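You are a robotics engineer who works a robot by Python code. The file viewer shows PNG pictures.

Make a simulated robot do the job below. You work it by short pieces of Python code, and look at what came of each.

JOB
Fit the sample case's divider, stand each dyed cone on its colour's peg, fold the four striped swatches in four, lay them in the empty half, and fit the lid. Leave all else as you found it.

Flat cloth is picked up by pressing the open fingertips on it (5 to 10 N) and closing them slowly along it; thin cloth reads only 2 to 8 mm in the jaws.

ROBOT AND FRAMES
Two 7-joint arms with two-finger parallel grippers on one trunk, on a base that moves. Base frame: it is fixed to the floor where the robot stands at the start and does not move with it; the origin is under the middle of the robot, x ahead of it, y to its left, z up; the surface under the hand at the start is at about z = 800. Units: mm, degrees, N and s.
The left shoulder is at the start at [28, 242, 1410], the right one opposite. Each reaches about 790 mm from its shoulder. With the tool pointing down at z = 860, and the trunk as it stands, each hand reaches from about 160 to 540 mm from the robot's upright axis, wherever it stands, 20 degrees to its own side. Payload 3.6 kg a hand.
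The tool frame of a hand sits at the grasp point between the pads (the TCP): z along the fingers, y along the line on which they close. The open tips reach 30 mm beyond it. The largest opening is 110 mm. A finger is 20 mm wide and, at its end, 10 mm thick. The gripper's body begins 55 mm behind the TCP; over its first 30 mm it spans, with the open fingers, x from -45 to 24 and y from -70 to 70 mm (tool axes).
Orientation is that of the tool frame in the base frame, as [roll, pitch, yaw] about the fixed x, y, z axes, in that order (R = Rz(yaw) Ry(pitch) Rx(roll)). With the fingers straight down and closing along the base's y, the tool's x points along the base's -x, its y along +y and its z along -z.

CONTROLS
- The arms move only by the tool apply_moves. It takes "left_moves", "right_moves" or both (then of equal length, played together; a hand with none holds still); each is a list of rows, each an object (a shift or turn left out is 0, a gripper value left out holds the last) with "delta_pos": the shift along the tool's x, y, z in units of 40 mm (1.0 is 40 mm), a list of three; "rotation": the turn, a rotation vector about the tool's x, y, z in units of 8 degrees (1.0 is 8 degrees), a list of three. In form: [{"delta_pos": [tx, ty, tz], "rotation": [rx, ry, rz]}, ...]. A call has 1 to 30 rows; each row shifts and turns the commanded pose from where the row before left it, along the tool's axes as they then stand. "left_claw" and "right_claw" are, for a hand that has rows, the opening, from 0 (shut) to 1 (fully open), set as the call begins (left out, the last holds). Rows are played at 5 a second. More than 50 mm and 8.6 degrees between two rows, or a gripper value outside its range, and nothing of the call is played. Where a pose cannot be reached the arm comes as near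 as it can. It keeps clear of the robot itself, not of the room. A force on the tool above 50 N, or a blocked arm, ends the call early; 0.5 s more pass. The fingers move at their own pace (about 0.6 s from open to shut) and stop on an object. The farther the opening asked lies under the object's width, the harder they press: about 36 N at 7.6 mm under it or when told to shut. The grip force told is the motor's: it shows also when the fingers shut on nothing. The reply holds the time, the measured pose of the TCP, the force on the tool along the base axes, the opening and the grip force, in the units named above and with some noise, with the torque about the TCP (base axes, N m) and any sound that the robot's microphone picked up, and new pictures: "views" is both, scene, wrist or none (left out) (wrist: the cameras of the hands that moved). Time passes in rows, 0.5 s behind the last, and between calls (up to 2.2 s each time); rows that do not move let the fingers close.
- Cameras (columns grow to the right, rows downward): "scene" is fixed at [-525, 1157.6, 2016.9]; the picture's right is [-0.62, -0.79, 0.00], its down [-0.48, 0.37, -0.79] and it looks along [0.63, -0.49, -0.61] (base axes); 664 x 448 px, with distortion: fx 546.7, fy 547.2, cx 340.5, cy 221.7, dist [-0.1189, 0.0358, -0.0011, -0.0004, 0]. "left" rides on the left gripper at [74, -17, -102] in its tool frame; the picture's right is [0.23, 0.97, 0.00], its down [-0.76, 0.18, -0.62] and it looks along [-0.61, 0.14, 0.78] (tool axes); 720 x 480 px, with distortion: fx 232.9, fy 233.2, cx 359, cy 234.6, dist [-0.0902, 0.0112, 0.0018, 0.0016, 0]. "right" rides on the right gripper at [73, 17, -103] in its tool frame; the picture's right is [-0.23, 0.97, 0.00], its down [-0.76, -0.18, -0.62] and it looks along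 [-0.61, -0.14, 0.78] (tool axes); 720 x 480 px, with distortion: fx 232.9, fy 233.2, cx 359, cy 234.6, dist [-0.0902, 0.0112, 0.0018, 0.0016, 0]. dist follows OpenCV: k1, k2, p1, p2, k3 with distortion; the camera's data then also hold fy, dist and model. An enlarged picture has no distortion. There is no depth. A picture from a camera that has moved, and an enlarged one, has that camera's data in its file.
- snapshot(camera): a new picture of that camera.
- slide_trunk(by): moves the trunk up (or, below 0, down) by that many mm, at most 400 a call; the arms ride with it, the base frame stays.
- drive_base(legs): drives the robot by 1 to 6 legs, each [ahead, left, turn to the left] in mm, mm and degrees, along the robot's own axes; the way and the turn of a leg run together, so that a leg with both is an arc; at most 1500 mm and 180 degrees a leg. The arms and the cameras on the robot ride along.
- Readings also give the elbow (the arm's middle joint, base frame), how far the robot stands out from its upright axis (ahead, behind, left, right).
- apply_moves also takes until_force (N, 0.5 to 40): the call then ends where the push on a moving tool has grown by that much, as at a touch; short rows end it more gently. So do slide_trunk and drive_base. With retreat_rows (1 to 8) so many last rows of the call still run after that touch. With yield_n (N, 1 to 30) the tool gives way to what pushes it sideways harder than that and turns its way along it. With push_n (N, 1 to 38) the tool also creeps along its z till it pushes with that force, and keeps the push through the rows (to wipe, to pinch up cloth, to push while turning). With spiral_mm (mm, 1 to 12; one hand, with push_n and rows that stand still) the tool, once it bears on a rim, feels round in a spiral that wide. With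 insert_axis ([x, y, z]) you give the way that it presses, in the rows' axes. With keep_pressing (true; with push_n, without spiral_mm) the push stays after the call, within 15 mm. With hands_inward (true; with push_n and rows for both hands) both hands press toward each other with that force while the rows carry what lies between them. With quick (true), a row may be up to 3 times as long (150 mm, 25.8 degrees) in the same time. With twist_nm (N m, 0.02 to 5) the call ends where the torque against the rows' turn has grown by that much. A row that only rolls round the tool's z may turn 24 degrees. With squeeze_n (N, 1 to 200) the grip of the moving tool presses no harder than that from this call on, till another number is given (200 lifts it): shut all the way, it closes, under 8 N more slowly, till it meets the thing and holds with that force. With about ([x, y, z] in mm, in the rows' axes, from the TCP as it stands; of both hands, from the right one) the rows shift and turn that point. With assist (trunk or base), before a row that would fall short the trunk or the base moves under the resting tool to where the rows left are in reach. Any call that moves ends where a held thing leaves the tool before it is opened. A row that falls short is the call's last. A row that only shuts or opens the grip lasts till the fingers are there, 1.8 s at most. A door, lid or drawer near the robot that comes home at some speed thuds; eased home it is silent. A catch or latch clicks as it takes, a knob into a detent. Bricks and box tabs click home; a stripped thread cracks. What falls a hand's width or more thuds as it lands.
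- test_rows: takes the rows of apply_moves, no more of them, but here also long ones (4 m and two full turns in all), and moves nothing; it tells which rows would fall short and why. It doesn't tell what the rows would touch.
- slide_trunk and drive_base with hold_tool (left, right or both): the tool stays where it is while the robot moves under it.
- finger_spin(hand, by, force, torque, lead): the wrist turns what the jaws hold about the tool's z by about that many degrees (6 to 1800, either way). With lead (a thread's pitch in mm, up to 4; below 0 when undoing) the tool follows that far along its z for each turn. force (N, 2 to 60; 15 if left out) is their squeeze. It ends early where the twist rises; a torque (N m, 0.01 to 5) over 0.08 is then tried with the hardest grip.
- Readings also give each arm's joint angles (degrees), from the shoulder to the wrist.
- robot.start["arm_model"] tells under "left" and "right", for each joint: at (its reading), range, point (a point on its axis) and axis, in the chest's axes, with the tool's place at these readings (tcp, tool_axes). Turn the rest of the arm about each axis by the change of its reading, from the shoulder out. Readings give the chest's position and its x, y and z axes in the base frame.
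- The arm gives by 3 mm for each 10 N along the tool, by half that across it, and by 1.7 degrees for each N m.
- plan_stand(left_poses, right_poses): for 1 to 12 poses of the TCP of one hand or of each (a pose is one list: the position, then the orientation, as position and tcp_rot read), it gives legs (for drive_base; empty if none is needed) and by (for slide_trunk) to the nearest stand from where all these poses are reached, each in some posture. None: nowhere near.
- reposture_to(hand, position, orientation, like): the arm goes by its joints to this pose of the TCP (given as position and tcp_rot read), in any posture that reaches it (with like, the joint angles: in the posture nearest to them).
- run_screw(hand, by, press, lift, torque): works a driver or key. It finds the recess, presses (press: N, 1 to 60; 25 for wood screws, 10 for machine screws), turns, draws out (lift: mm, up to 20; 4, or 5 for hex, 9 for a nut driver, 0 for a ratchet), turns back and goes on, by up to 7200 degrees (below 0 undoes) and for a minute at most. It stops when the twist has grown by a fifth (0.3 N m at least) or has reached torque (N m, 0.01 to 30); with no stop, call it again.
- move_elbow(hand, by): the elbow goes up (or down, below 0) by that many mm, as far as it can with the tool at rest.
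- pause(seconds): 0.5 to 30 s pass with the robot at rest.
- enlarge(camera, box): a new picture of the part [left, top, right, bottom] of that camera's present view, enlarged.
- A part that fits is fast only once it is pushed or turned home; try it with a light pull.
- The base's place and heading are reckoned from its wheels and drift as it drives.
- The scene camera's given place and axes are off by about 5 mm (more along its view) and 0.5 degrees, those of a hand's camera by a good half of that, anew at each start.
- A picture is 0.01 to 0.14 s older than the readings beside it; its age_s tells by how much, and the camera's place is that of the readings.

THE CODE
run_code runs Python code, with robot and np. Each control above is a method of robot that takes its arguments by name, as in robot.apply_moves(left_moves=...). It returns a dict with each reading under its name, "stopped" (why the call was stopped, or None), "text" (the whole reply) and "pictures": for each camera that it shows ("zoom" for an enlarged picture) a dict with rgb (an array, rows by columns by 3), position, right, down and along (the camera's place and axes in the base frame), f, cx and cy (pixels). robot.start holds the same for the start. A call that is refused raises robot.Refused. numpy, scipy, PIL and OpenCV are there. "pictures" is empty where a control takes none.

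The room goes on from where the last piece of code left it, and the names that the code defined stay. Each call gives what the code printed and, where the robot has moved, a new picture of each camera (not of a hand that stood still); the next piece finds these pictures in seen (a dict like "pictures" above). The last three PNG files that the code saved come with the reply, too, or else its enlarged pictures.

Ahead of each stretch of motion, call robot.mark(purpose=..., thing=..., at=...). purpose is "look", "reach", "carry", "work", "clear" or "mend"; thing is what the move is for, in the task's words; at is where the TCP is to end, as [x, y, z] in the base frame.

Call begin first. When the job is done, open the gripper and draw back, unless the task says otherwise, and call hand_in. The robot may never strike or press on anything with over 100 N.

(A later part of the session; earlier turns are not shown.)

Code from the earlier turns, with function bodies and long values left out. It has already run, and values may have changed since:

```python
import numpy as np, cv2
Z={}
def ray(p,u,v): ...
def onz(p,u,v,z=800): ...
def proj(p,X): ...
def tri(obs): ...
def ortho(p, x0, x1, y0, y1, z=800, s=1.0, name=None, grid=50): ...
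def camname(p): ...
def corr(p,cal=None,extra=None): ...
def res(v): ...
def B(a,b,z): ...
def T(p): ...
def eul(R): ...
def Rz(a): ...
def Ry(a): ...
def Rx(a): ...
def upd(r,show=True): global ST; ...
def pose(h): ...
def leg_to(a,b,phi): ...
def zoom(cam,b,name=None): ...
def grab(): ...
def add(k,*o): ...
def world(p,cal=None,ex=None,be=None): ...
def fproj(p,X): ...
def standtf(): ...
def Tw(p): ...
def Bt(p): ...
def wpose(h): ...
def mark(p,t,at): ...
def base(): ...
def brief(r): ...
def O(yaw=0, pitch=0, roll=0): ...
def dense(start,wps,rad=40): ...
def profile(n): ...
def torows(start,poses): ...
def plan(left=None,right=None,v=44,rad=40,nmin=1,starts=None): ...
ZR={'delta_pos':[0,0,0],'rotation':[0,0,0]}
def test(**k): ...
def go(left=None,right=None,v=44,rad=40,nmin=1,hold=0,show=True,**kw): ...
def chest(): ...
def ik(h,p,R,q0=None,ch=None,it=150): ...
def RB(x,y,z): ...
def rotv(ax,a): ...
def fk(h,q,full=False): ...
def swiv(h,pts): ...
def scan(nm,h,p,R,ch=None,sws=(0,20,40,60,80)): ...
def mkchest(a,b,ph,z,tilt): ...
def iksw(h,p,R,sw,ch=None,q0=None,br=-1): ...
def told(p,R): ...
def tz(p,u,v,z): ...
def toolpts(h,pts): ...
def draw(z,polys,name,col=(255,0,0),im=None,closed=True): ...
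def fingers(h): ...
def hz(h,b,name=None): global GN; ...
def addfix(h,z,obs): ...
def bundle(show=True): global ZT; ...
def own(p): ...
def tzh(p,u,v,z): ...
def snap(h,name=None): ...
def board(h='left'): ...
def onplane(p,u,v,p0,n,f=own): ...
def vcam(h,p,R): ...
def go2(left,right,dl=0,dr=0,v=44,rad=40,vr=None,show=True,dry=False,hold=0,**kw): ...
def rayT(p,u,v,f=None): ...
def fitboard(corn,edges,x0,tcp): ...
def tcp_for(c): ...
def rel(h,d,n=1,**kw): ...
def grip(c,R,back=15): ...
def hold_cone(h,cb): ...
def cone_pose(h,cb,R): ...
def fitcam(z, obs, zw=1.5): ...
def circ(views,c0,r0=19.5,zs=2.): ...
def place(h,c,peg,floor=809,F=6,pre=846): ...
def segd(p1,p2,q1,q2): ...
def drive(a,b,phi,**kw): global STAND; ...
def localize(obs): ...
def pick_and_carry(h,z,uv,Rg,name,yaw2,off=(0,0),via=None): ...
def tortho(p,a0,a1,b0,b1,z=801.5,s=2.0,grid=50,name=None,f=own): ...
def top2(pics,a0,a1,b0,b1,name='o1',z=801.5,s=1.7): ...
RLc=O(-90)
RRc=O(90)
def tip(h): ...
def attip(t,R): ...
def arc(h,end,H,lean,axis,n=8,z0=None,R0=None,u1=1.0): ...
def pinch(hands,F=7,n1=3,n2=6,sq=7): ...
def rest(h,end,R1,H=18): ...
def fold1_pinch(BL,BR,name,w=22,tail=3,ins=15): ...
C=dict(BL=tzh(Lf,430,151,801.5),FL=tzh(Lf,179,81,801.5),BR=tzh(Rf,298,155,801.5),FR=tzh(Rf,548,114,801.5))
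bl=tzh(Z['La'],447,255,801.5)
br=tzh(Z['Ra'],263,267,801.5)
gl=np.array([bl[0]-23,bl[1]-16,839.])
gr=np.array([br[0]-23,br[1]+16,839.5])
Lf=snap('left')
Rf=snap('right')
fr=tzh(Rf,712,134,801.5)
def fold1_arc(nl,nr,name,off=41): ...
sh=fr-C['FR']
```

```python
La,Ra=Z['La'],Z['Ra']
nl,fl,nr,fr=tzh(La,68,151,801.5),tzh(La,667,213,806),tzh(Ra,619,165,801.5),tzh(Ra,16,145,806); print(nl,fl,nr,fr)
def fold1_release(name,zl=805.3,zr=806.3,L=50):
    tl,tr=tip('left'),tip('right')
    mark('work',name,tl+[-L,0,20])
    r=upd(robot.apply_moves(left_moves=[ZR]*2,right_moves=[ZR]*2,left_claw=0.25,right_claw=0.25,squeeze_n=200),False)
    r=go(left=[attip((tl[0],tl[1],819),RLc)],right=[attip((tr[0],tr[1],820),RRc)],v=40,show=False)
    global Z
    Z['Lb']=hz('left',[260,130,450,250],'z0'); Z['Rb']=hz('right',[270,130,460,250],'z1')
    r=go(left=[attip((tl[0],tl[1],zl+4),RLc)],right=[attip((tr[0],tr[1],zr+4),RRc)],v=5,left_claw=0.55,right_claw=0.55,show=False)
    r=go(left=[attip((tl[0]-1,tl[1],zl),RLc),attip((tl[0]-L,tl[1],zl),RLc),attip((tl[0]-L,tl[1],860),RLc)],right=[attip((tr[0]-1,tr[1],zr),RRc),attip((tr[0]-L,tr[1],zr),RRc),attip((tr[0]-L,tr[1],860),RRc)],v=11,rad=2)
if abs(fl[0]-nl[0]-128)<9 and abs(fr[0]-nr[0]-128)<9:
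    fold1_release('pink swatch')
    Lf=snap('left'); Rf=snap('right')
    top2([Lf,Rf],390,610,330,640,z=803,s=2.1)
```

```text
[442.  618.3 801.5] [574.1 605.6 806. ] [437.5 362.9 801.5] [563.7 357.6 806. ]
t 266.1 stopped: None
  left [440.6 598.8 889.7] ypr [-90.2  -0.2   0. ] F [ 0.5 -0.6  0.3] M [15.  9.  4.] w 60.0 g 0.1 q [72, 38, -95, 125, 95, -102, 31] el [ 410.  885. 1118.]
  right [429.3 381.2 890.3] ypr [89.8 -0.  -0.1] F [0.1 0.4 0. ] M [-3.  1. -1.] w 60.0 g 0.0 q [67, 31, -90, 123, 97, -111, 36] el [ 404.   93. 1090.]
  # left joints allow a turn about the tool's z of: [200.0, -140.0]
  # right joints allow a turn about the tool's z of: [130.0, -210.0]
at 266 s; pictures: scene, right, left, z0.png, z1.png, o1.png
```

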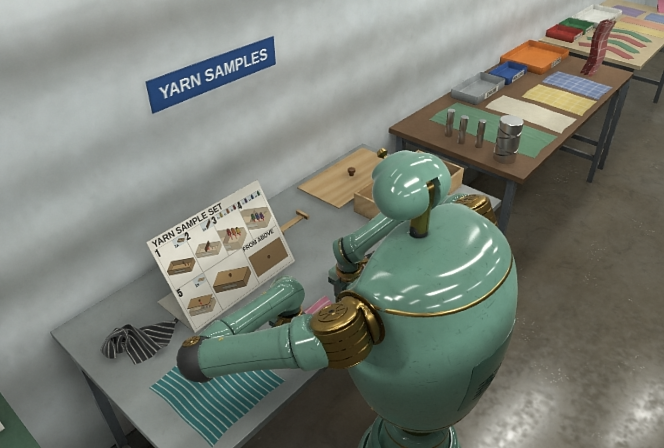

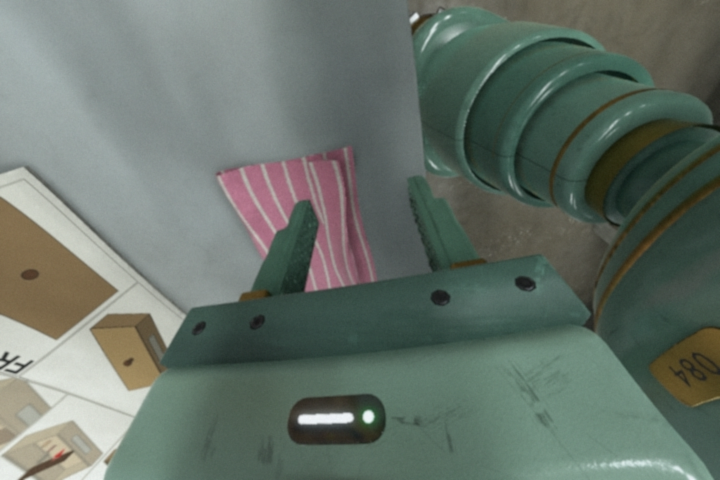

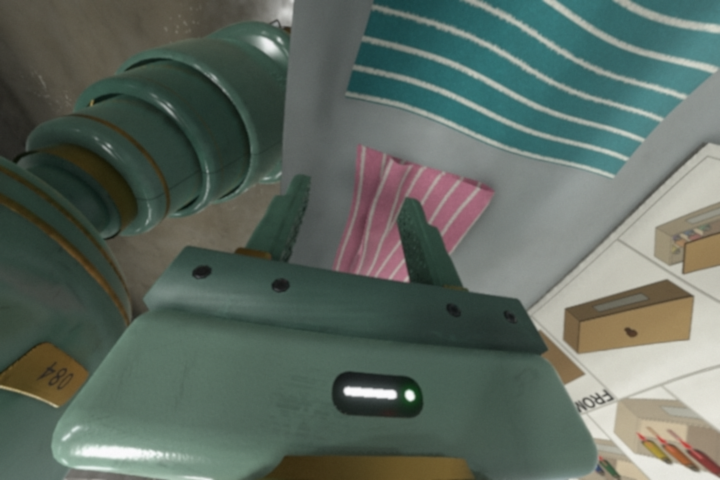

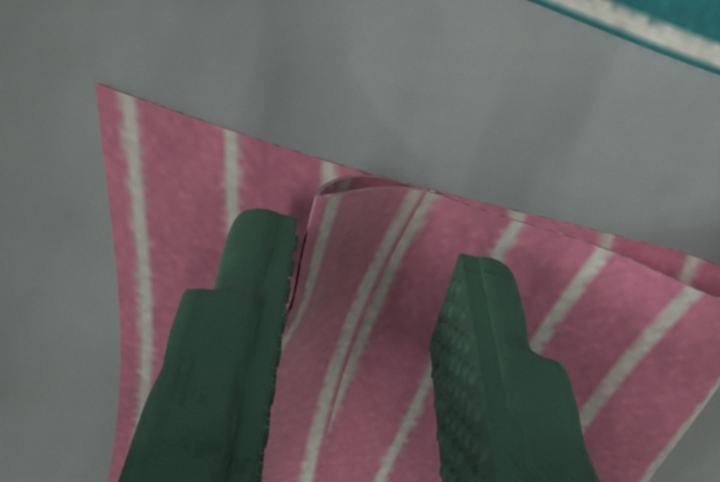

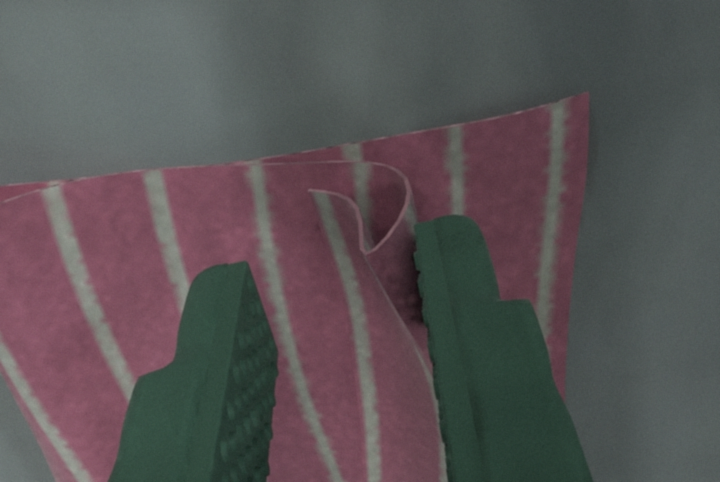

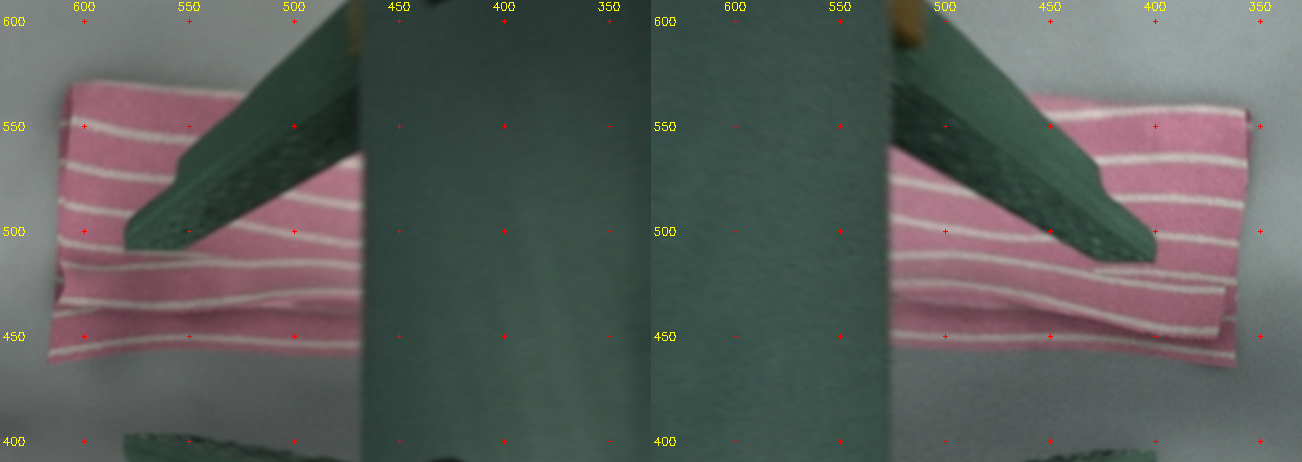

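```python
def brush1(sl,sr,el,er,zl=804.9,zr=805.9,claw=0.1):
    r=go(left=[attip((sl[0],sl[1],825),RLc),attip((sl[0],sl[1],zl+2),RLc)],right=[attip((sr[0],sr[1],826),RRc),attip((sr[0],sr[1],zr+2),RRc)],v=24,rad=10,left_claw=claw,right_claw=claw,show=False)
    r=go(left=[attip((sl[0]-1,sl[1],zl),RLc),attip((el,sl[1],zl),RLc)],right=[attip((sr[0]-1,sr[1],zr),RRc),attip((er,sr[1],zr),RRc)],v=11,rad=1,show=False)
    print(tip('left'),tip('right'))
    r=go(left=[attip((el,sl[1],830),RLc),attip((el+12,sl[1],862),RLc)],right=[attip((er,sr[1],830),RRc),attip((er+12,sr[1],862),RRc)],v=28,rad=10)
mark('work','pink swatch',(436,590,835))
brush1((506,585),(494,392),436,424)
Lf=snap('left'); Rf=snap('right')
top2([Lf,Rf],390,610,330,640,z=803,s=2.1)
```

```text
[435.7 585.4 805.1] [424.3 391.7 806. ]
t 270.9 stopped: None
  left [448.2 585.5 892.4] ypr [-89.7  -0.2  -0.3] F [ 0.3 -0.9  0.5] M [19.  6.  3.] w 11.2 g 0.2 q [73, 36, -94, 122, 97, -103, 32] el [ 419.  872. 1119.]
  right [436.1 391.1 891.9] ypr [89.8 -0.3 -0.2] F [-0.1  0.2 -0.2] M [-0. -1. -1.] w 11.4 g 0.0 q [67, 30, -89, 121, 97, -112, 36] el [ 408.  101. 1088.]
  # left joints allow a turn about the tool's z of: [200.0, -140.0]
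  # right joints allow a turn about the tool's z of: [130.0, -210.0]
at 271 s; pictures: scene, right, left, o1.png
```

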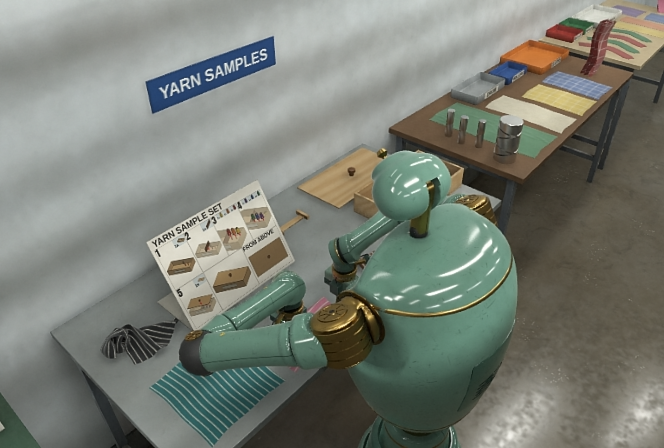

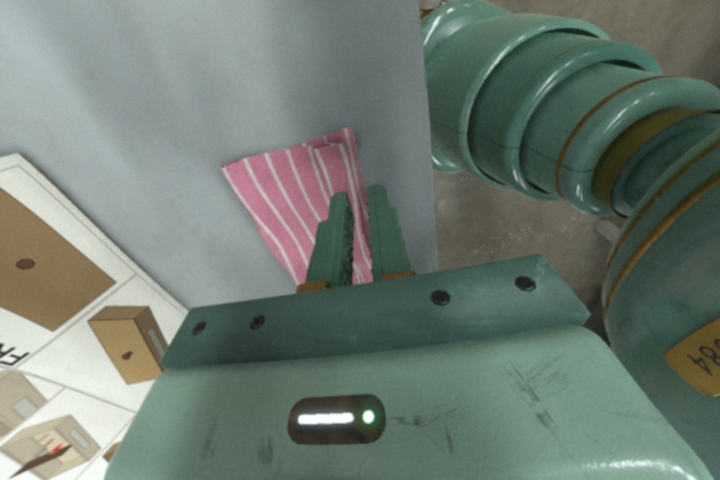

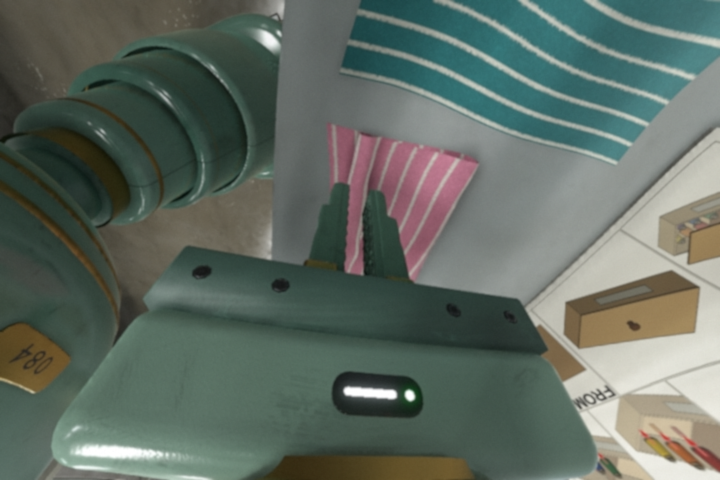

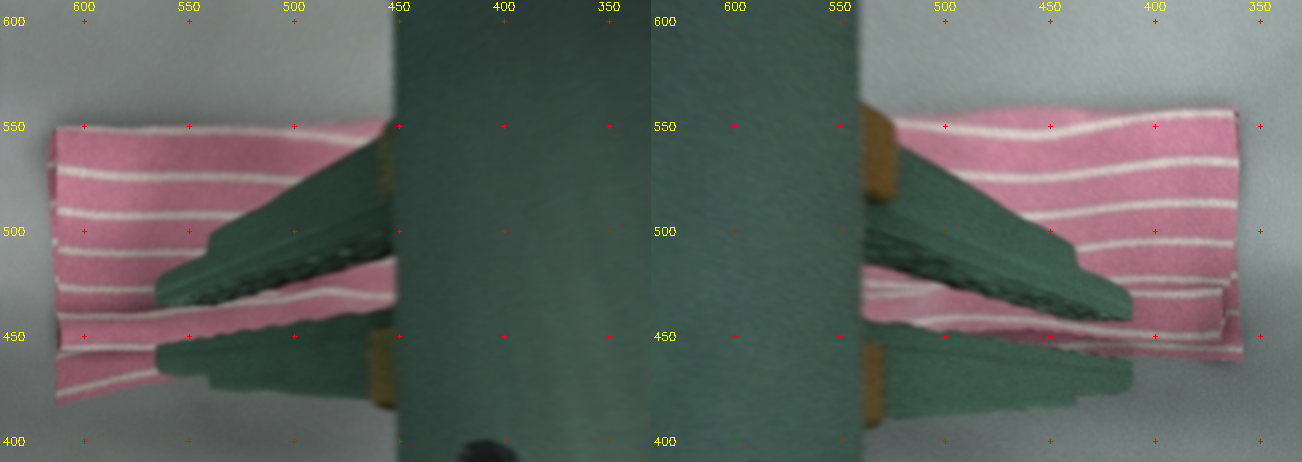

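```python
RHf=O(180,33); RBn=O(0,14)
WR=[attip((510,420,865),O(130,20)),attip((528,505,840),RHf),attip((526,505,822),RHf)]
WL=[attip((470,570,868),O(-45,8)),attip((490,547,845),RBn),attip((490,547,816),RBn)]
ok=go2(WL,WR,dry=True,rad=15)
scan('end','left',*attip((415,547,808),RBn),sws=(50,80))
if ok:
    mark('work','pink swatch',attip((415,547,806),RBn)[0])
    r=go2(WL,WR,rad=15,left_claw=0.88,right_claw=0.75,show=False)
    r=rel('right',[0,0,-16],4,until_force=6,show=False); print(tip('right'),r['right_ft_force'],r['stopped'])
    r=rel('right',[0,0,-1.8],1,show=False)
    r=rel('left',[0,0,-13],4,until_force=2); print(tip('left'))
    print(test(left=[attip((415,547,tip('left')[2]),RBn)],v=11))
```

```text
15 every row is in reach
end left [408. 547. 837.]
   sw 50 [34, 26, -74, 125, 67, -129, 126] err 0 margin 19 el [313. 828. 972.]
   sw 80 [63, 27, -103, 125, 70, -109, 139] err 0 margin 19 el [ 409.  830. 1060.]
[525.1 506.4 809.4] [0.3, 0.1, 1.9] stopped in row 4 (right hand): the force on the tool changed by as much as was asked; the commanded pose now lies on the row's line, as far along as the tool got
t 278.2 stopped: stopped in row 4 (left hand): the force on the tool changed by as much as was asked; the commanded pose now lies on the row's line, as far along as the tool got
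  left [482.9 546.5 834.7] ypr [ -0.4 -14.2   0.1] F [ 0.6 -0.   1.4] M [-7.  2.  0.] w 97.1 g 0.1 q [63, 27, -95, 113, 72, -101, 123] el [ 412.  831. 1067.]
  right [542.  506.  834.2] ypr [-179.6  -33.1   -0.2] F [-0.3  0.4  2.4] M [3. 1. 0.] w 82.7 g 0.0 q [68, -22, -73, 13, 117, -122, -105] el [ 414.  372. 1104.]
  # left joints allow a turn about the tool's z of: [310.0, -90.0]
  # stopped in row 4 (left hand): the force on the tool changed by as much as was asked; the commanded pose now lies on the row's line, as far along as the tool got
[490.2 546.5 805.6]
9 rows: every row is in reach
every row is in reach
at 278 s; pictures: scene, right, left
```

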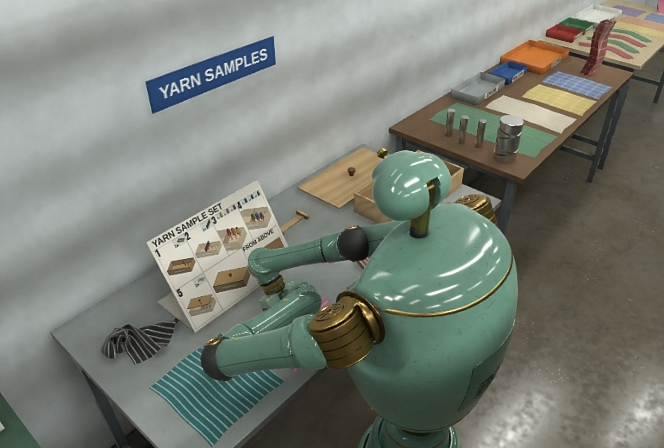

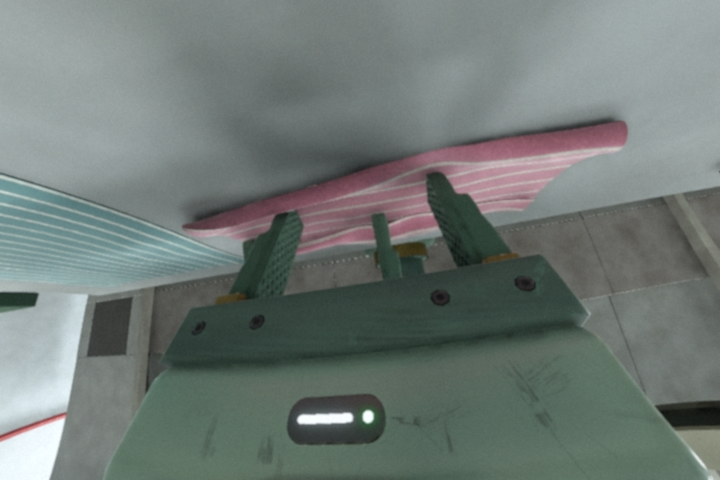

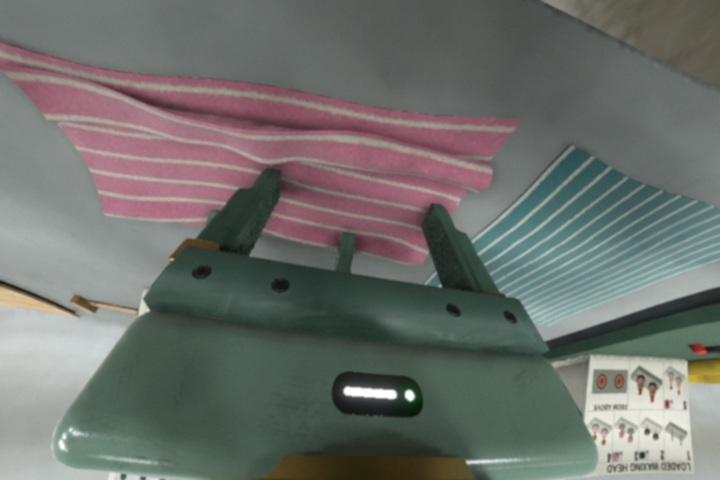

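```python
r=rel('right',[0,0,-1.8],1,show=False)
r=rel('left',[-2,0,0.6],1,show=False); print(tip('left'),r['left_ft_force'],r['right_ft_force'])
r=rel('left',[-74,0,0],7,show=False); print(tip('left'),r['left_ft_force'],r['right_ft_force'])
r=rel('left',[25,0,40],3)
Lf=snap('left'); tortho(Lf,390,610,330,640,z=803,s=2.5,name='o1');
```

```text
[488.1 546.2 806.3] [0.1, -0.1, 0.0] [0.3, 0.6, 4.5]
[414.  546.5 806.3] [0.3, -0.1, 0.2] [-0.1, 0.8, 4.3]
t 281.9 stopped: None
  left [431.7 546.6 876. ] ypr [ -0.4 -14.2   0.2] F [0.1 0.1 0. ] M [-2.  1.  0.] w 97.1 g 0.0 q [65, 28, -96, 126, 79, -114, 138] el [ 417.  834. 1075.]
  right [541.9 505.9 834.1] ypr [-179.5  -33.1   -0.2] F [0.  1.  4.5] M [ 1. -2.  1.] w 82.7 g 0.0 q [68, -22, -73, 13, 117, -122, -105] el [ 414.  372. 1104.]
  # left joints allow a turn about the tool's z of: [320.0, -40.0]
at 282 s; pictures: scene, left, o1.png
```

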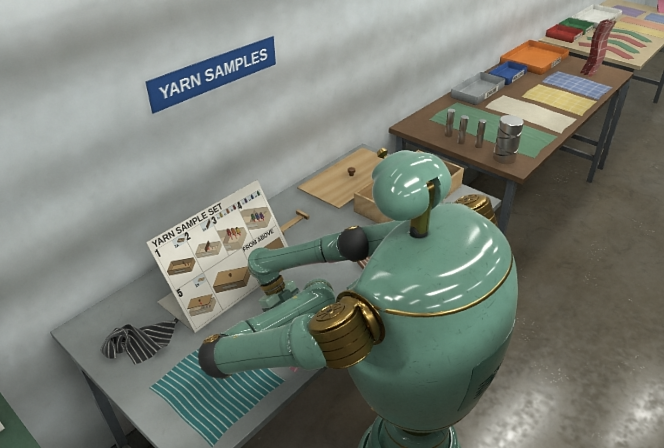

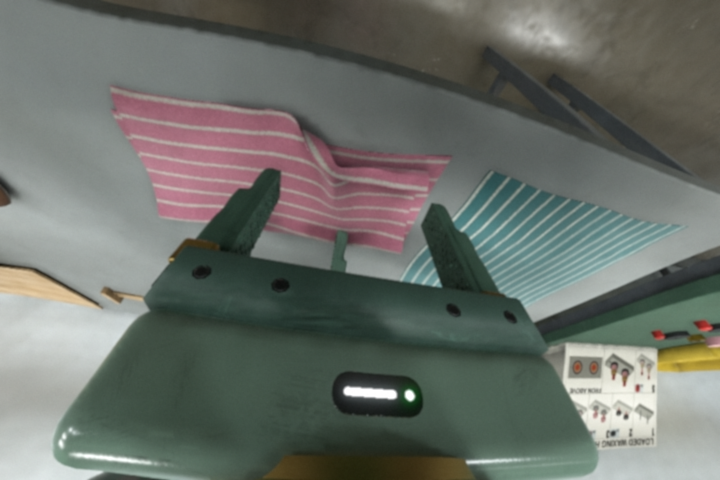

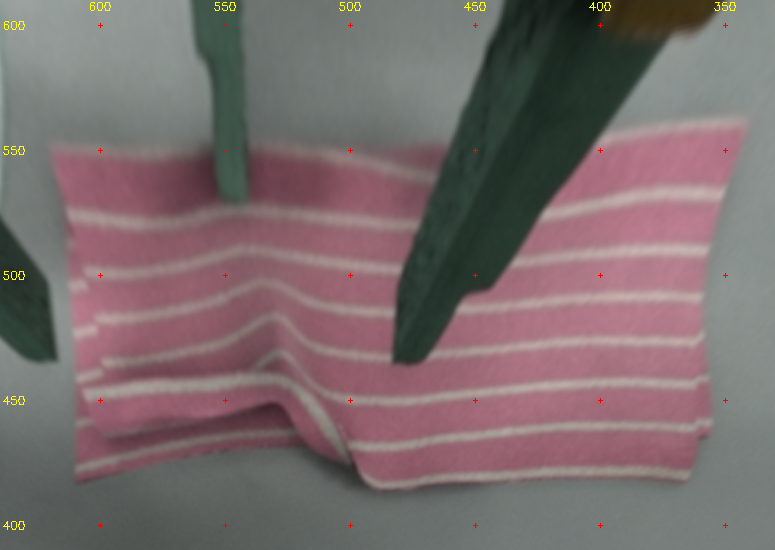

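```python
r=go(left=[attip((484,568,835),RBn),attip((486,568,814),RBn)],v=24,rad=10,left_claw=0.12,show=False)
r=rel('left',[0,0,-11],4,until_force=2,show=False); print(tip('left'),r['left_ft_force'])
r=rel('left',[-2,0,0.5],1,show=False)
r=rel('left',[-74,8,0],7,show=False); print(tip('left'),r['left_ft_force'],r['right_ft_force'])
r=rel('left',[30,0,42],3)
Lf=snap('left'); tortho(Lf,390,610,330,640,z=803,s=2.5,name='o1');
```

```text
[486.5 568.  805.2] [0.1, 0.1, 1.1]
[410.  576.2 805.6] [0.2, 0.2, 0.1] [-0.4, 0.0, 2.4]
t 288.0 stopped: None
  left [432.4 576.4 877.3] ypr [  0.1 -14.1   0.2] F [ 0.1 -0.2 -0.4] M [ 3. -2.  1.] w 13.3 g 0.1 q [63, 34, -94, 130, 78, -113, 134] el [ 400.  864. 1075.]
  right [542.2 505.9 834.2] ypr [-179.5  -33.1   -0.2] F [-0.3  0.2  1.9] M [2. 2. 0.] w 82.7 g 0.0 q [68, -22, -73, 13, 117, -122, -105] el [ 414.  373. 1105.]
  # left joints allow a turn about the tool's z of: [330.0, -40.0]
at 288 s; pictures: scene, left, o1.png
```

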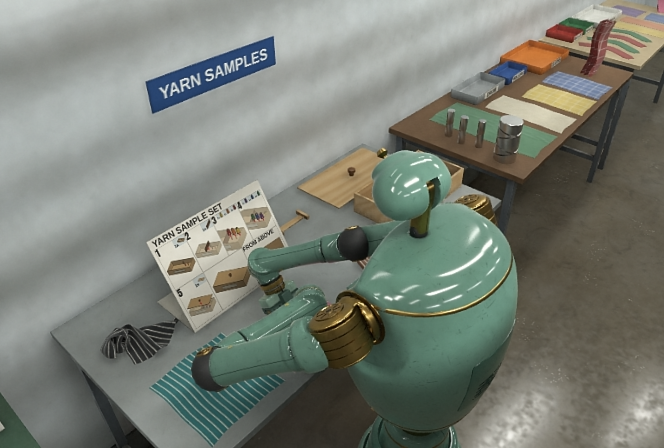

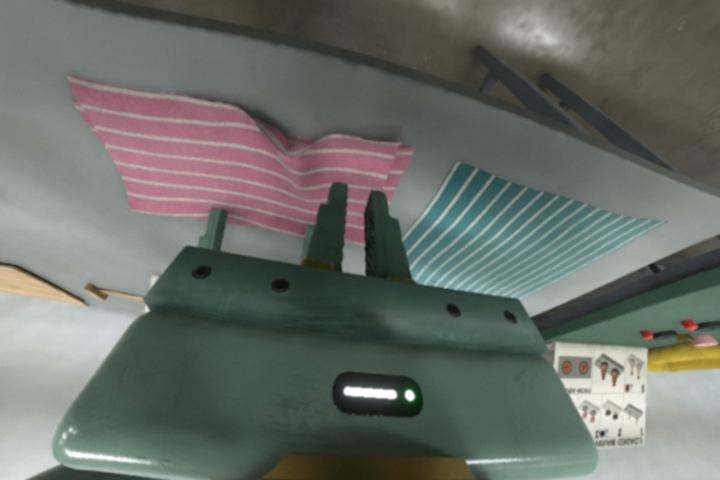

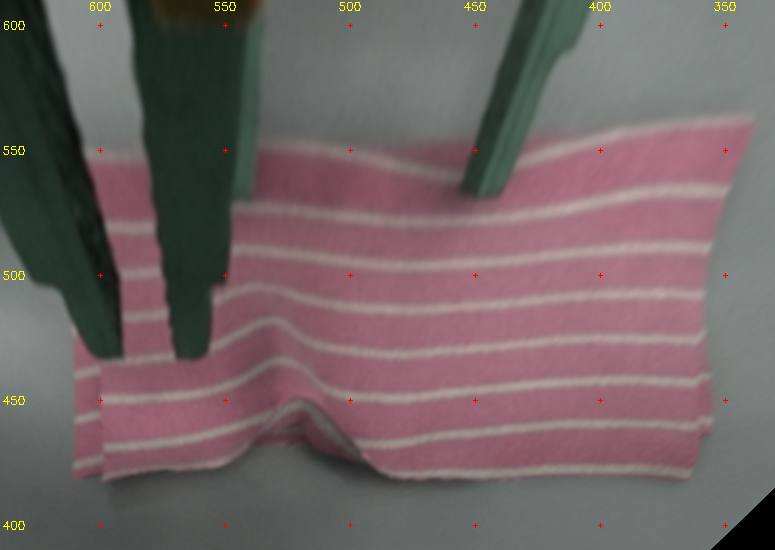

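```python
RF=O(180,10); RN=O(0,10)
tn=np.array([433,576,810.]); tf=np.array([533,584,813.])
pr,Rr=wpose('right')
WL=[attip(tn+[0,0,22],RN),attip(tn,RN)]
WR=[attip(tip('right')+[0,4,26],O(180,24)),attip(tf+[0,0,24],RF),attip(tf,RF)]
if go2(WL,WR,dl=2,dry=True,rad=12,v=25,vr=36):
    mark('reach','pink swatch',attip(tn,RN)[0])
    r=go2(WL,WR,dl=2,rad=12,v=25,vr=36,left_claw=0.385,right_claw=0.385,squeeze_n=200)
    Z['La']=hz('left',[260,90,480,260],'z0'); Z['Ra']=hz('right',[250,90,470,260],'z1')
    Lf=snap('left'); Rf=snap('right')
    top2([Lf,Rf],390,610,330,640,z=803,s=2.1)
```

```text
6 every row is in reach
t 289.8 stopped: None
  left [427.6 575.8 839. ] ypr [ -0.3 -10.2  -0.2] F [ 0.1 -0.2  0.1] M [2. 1. 1.] w 42.4 g 0.0 q [58, 34, -94, 124, 73, -106, 127] el [ 388.  864. 1058.]
  right [538.3 584.2 842.5] ypr [180.  -10.    0.2] F [-0.2 -0.4  0.3] M [ 5. -2. -2.] w 42.6 g 0.1 q [64, -17, -77, 47, 96, -108, -85] el [ 412.  348. 1078.]
  # left joints allow a turn about the tool's z of: [320.0, -50.0]
  # right joints allow a turn about the tool's z of: [260.0, -80.0]
at 290 s; pictures: scene, right, left, z0.png, z1.png, o1.png
```

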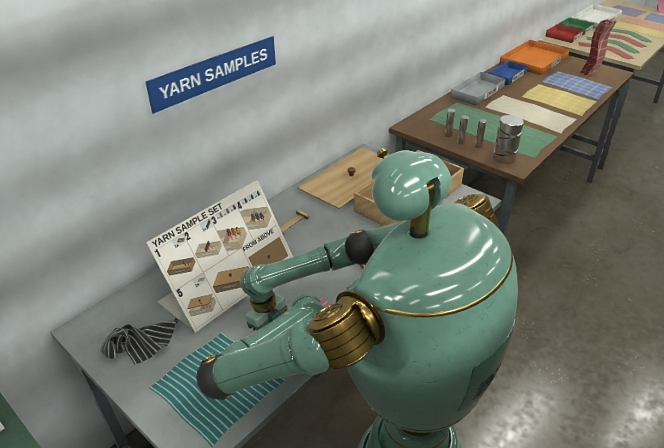

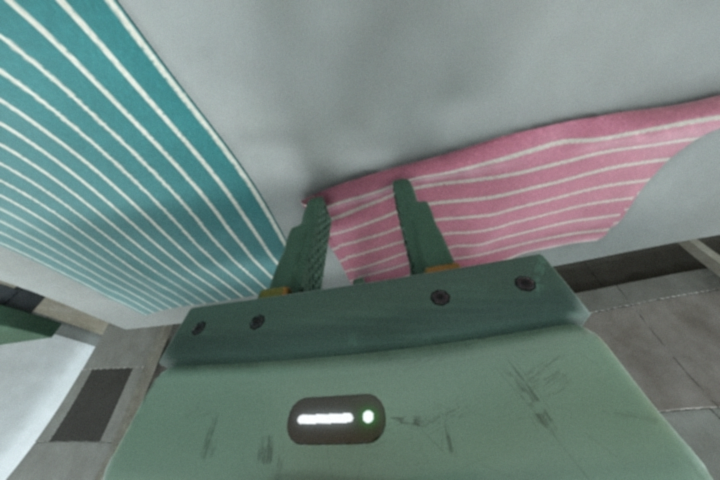

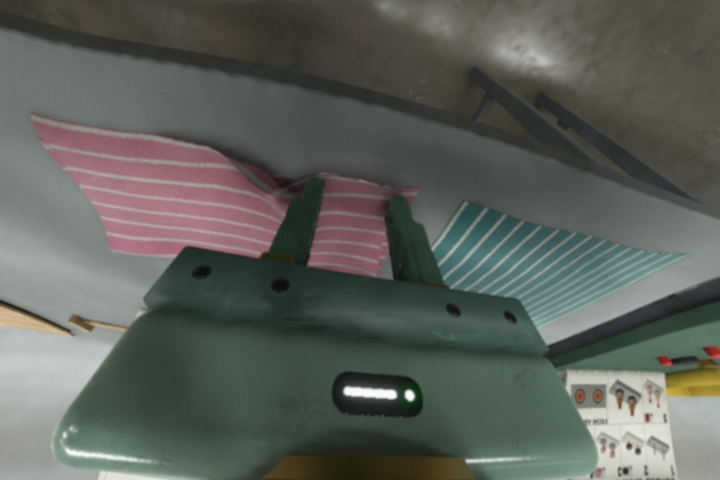

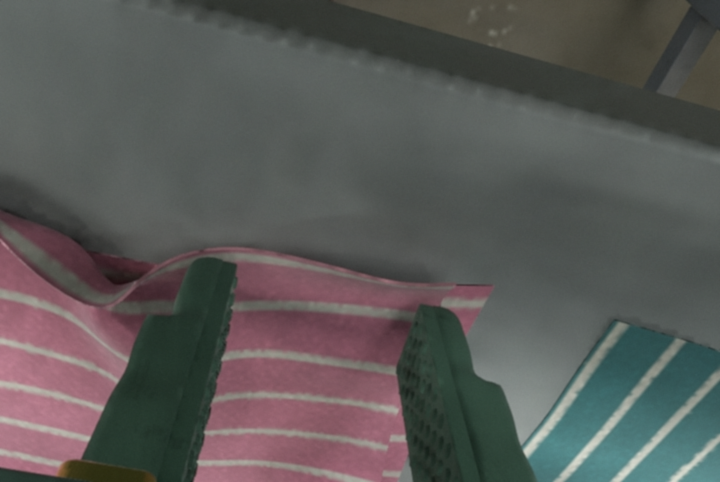

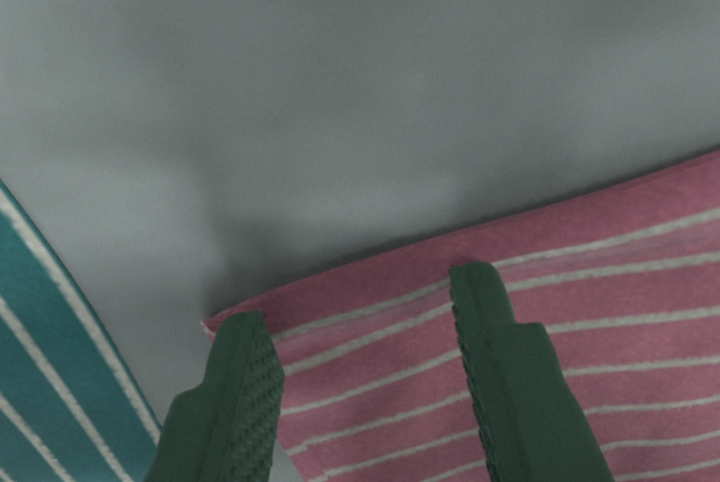

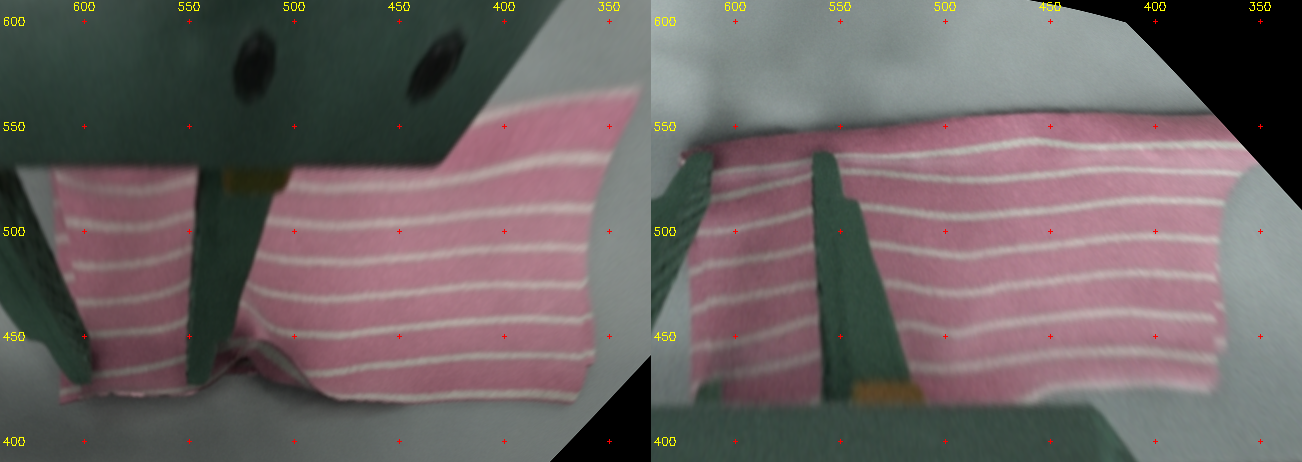

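```python
r=go(left=[attip((438,576,808),RN)],right=[attip((528,585,810),RF)],v=8,show=False)
mark('work','pink swatch',attip((438,576,805),RN)[0])
r=pinch(['left','right'],F=8,n1=3,n2=10)
tl,tr=tip('left'),tip('right'); print(tl,tr)
WL=arc('left',(tl[0]+8,436,824),62,12,(1,0,0),n=9); WR=arc('right',(tr[0]+8,440,824),62,12,(1,0,0),n=9)
print(test(left=WL,right=WR,v=20,rad=12))
r=go(left=WL[:3],right=WR[:3],v=20,rad=12,squeeze_n=25,left_claw=0.0,right_claw=0.0)
```

```text
t 297.0 stopped: None
  left [434.6 575.2 834.1] ypr [ 0.2 -9.7 -0. ] F [-0.5  0.8  9.2] M [8. 8. 1.] w 3.0 g 15.3 q [58, 33, -94, 122, 74, -105, 126] el [ 388.  862. 1057.]
  right [531.3 584.7 835.1] ypr [180.  -10.2  -0.4] F [-0.   0.7  5.7] M [ 4. -2. -1.] w 2.1 g 7.9 q [63, -16, -77, 48, 95, -107, -85] el [ 409.  344. 1072.]
  # left joints allow a turn about the tool's z of: [320.0, -50.0]
  # right joints allow a turn about the tool's z of: [260.0, -80.0]
[439.6 575.2 804.5] [526.  584.9 805.6]
13 rows: every row is in reach
every row is in reach
t 298.4 stopped: None
  left [436.4 539.3 889.7] ypr [-0.3 -9.8  3.2] F [ 0.4  0.  -0.1] M [ 1. -1.  1.] w 2.9 g 22.4 q [68, 24, -94, 123, 90, -118, 140] el [ 429.  817. 1086.]
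  right [533.8 546.3 890.8] ypr [-179.6  -10.    -3.1] F [-0.9 -0.1  0.2] M [ 3. -4. -2.] w 1.9 g 20.7 q [66, -4, -75, 69, 104, -116, -74] el [ 432.  279. 1077.]
  # left joints allow a turn about the tool's z of: [310.0, -30.0]
  # right joints allow a turn about the tool's z of: [280.0, -100.0]
at 298 s; pictures: scene, right, left
```

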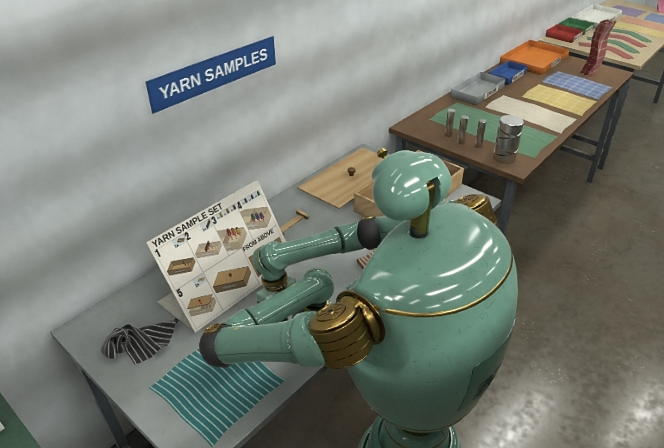

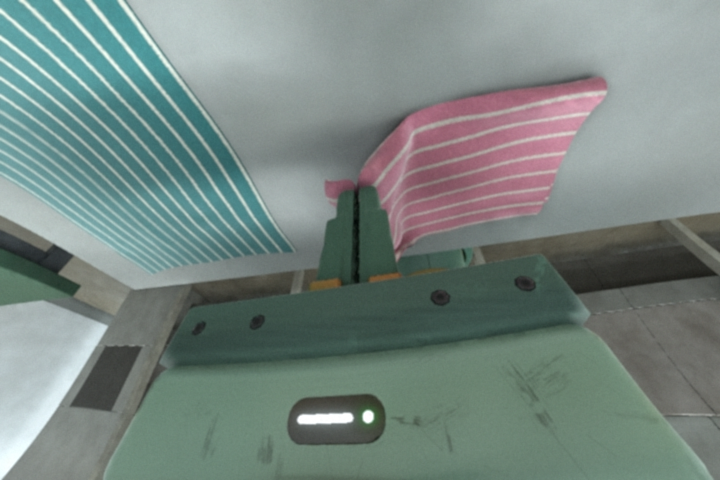

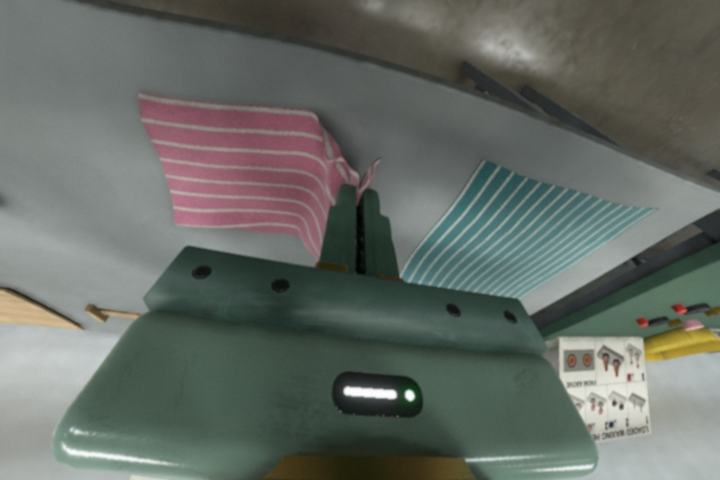

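```python
Lf=snap('left'); Rf=snap('right')
cn=tzh(Lf,138,93,802); cf=tzh(Rf,607,82,807); print(cn,tzh(Rf,538,214,802),cf,tzh(Lf,175,225,807))
en=np.array([cn[0]+25,cn[1]+54,815]); ef=np.array([en[0]+86,cf[1]+56,816]); print(en,ef)
WL=rest('left',en,Rx(12)@RN); WR=rest('right',ef,Rx(12)@RF)
if 'fall short' not in test(left=WL,right=WR,v=20,rad=15):
    r=go(left=WL,right=WR,v=20,rad=15)
    Z['La']=hz('left',[260,90,500,260],'z0'); Z['Ra']=hz('right',[250,100,490,270],'z1')
```

```text
[424.  374.6 802. ] [424.7 381.1 802. ] [554.6 375.3 807. ] [561.1 362.9 807. ]
[449.  428.6 815. ] [535.  431.3 816. ]
10 rows: every row is in reach
t 300.8 stopped: None
  left [443.5 422.6 843.9] ypr [-2.  -9.8 11.9] F [ 0.5 -0.3  0.6] M [5. 3. 3.] w 2.9 g 22.0 q [66, -3, -99, 92, 93, -121, 140] el [ 434.  670. 1068.]
  right [540.8 425.  844.7] ypr [-177.6   -9.8  -12.2] F [-0.4 -0.5  1.1] M [ 4. -1. -3.] w 1.7 g 20.7 q [54, 18, -67, 85, 99, -107, -91] el [ 394.  159. 1034.]
  # left joints allow a turn about the tool's z of: [310.0, -30.0]
  # right joints allow a turn about the tool's z of: [270.0, -80.0]
at 301 s; pictures: scene, right, left, z0.png, z1.png
```

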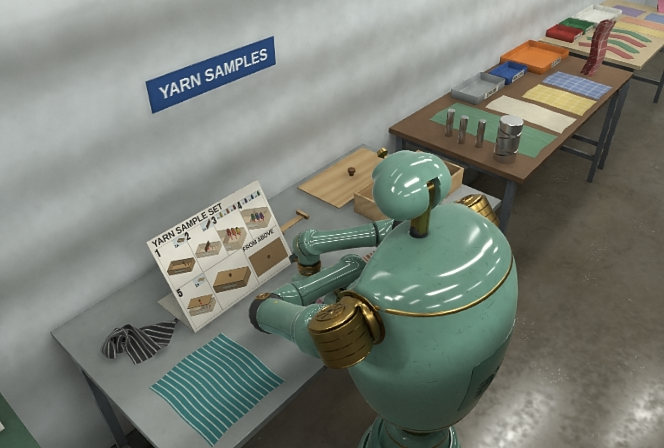

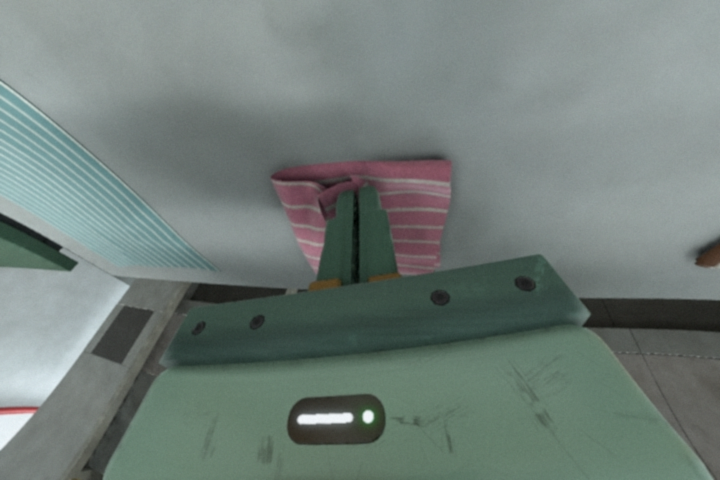

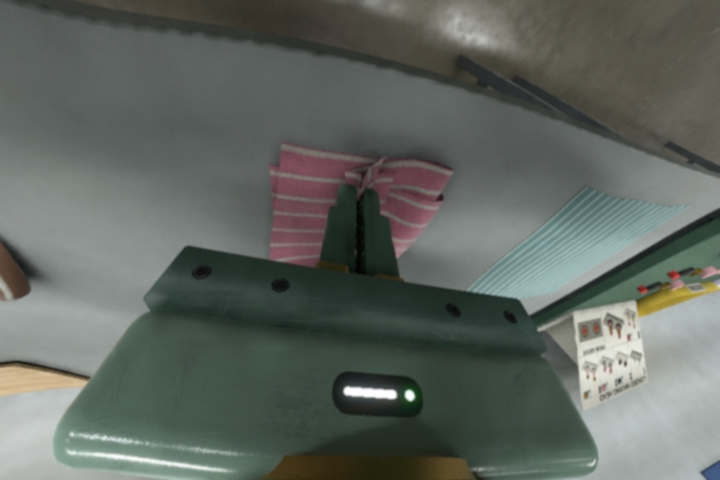

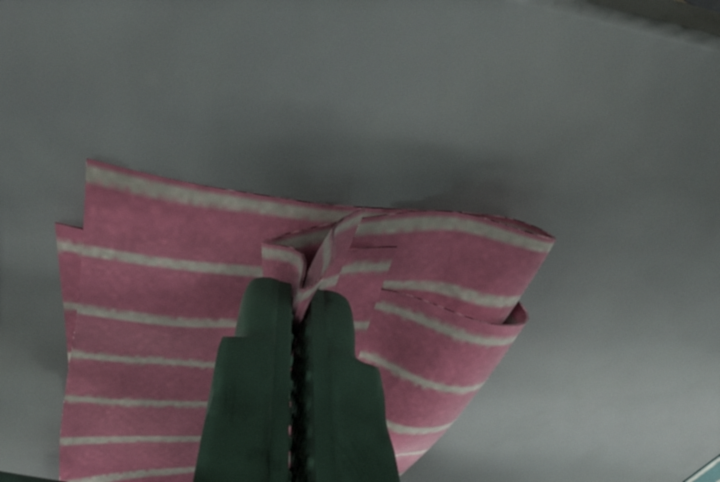

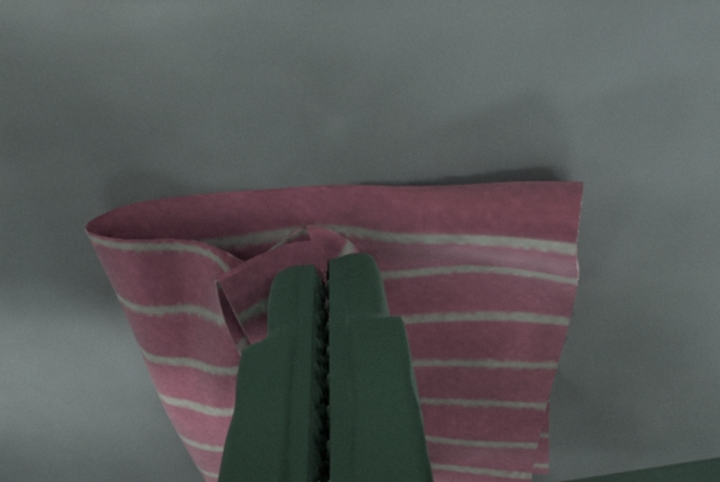

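```python
La,Ra=Z['La'],Z['Ra']
print(tzh(La,555,238,806),tzh(La,527,318,808),tzh(La,87,158,802),tzh(Ra,86,228,808),tzh(Ra,583,182,805))
r=upd(robot.apply_moves(left_moves=[ZR]*2,right_moves=[ZR]*2,left_claw=0.22,right_claw=0.22,squeeze_n=200),False)
RH=O(-90,30); RBr=O(90,30)
tl,tr=tip('left'),tip('right')
mark('work','pink swatch',attip((487,370,811),RBr)[0])
WL=[attip(tl+[0,-4,38],Rx(6)@RN),attip((465,480,860),O(-55,22)),attip((487,482,840),RH)]
WR=[attip(tr+[0,-4,38],Rx(6)@RF),attip((520,415,865),O(125,22)),attip((486,464,845),RBr)]
if go2(WL,WR,dry=True,rad=15):
    r=go2(WL,WR,rad=15)
    Lf=snap('left'); Rf=snap('right')
    top2([Lf,Rf],390,590,340,540,z=806,s=3.0)
```

```text
[423.  490.5 806. ] [447.4 495.7 808. ] [420.8 378.9 802. ] [556.  492.7 808. ] [553.4 377.2 805. ]
15 every row is in reach
t 305.7 stopped: None
  left [486.1 497.3 865.6] ypr [-89.7 -29.8  -0.4] F [-1.  -2.2 -2.9] M [  3. -15.   9.] w 23.9 g 0.0 q [63, 34, -88, 109, 83, -64, 2] el [ 402.  864. 1079.]
  right [486.1 448.3 871.2] ypr [ 90.  -30.2  -0.2] F [-0.  -0.2  0. ] M [ 2. -4. -2.] w 23.8 g 0.2 q [46, 30, -67, 109, 84, -82, -2] el [ 350.   97. 1020.]
  # left joints allow a turn about the tool's z of: [170.0, -170.0]
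  # right joints allow a turn about the tool's z of: [170.0, -170.0]
at 306 s; pictures: scene, right, left, o1.png
```

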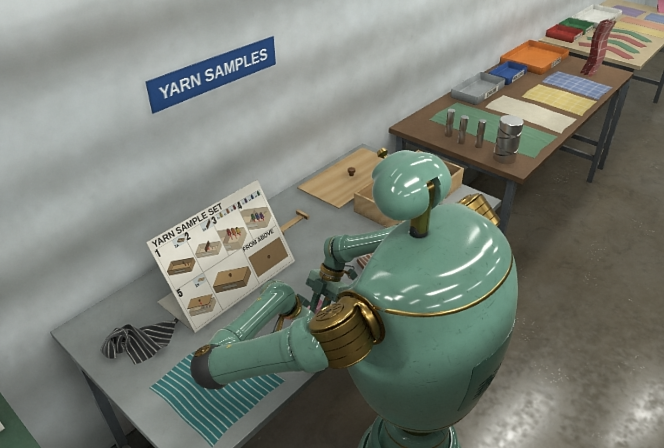

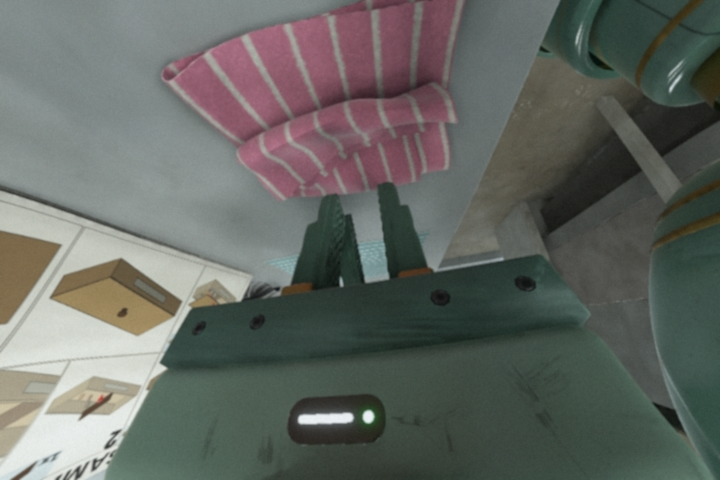

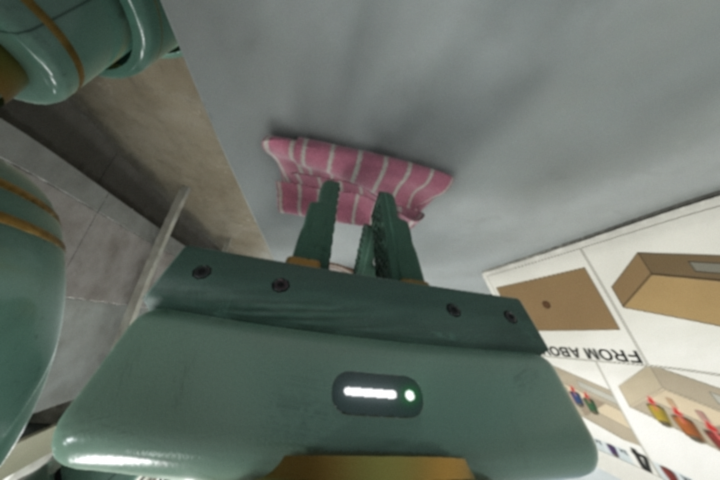

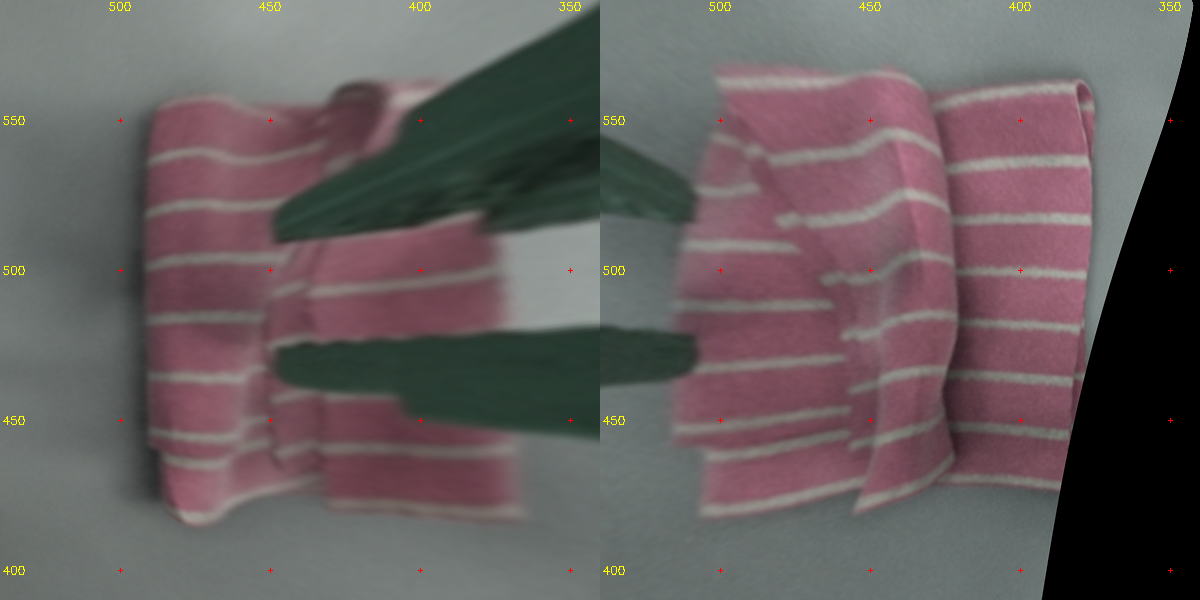

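```python
print(tip('left'),tip('right'))
```

```text
[486.  482.4 839.6] [486.2 463.4 845.3]
at 306 s; pictures: none, as the robot has not moved
```

```python
Lf=snap('left','l'); Rf=snap('right','r')
top2([Lf,Rf],380,620,330,540,z=804,s=2.4)
print(wpose('left'),wpose('right'))
```

```text
(array([486.1, 497.3, 865.6]), array([[-0. ,  1. , -0. ],
       [ 0.9,  0. , -0.5],
       [-0.5, -0. , -0.9]])) (array([486.1, 448.3, 871.2]), array([[-0. , -1. ,  0. ],
       [-0.9,  0. ,  0.5],
       [-0.5, -0. , -0.9]]))
at 306 s; pictures: l.png, r.png, o1.png
```

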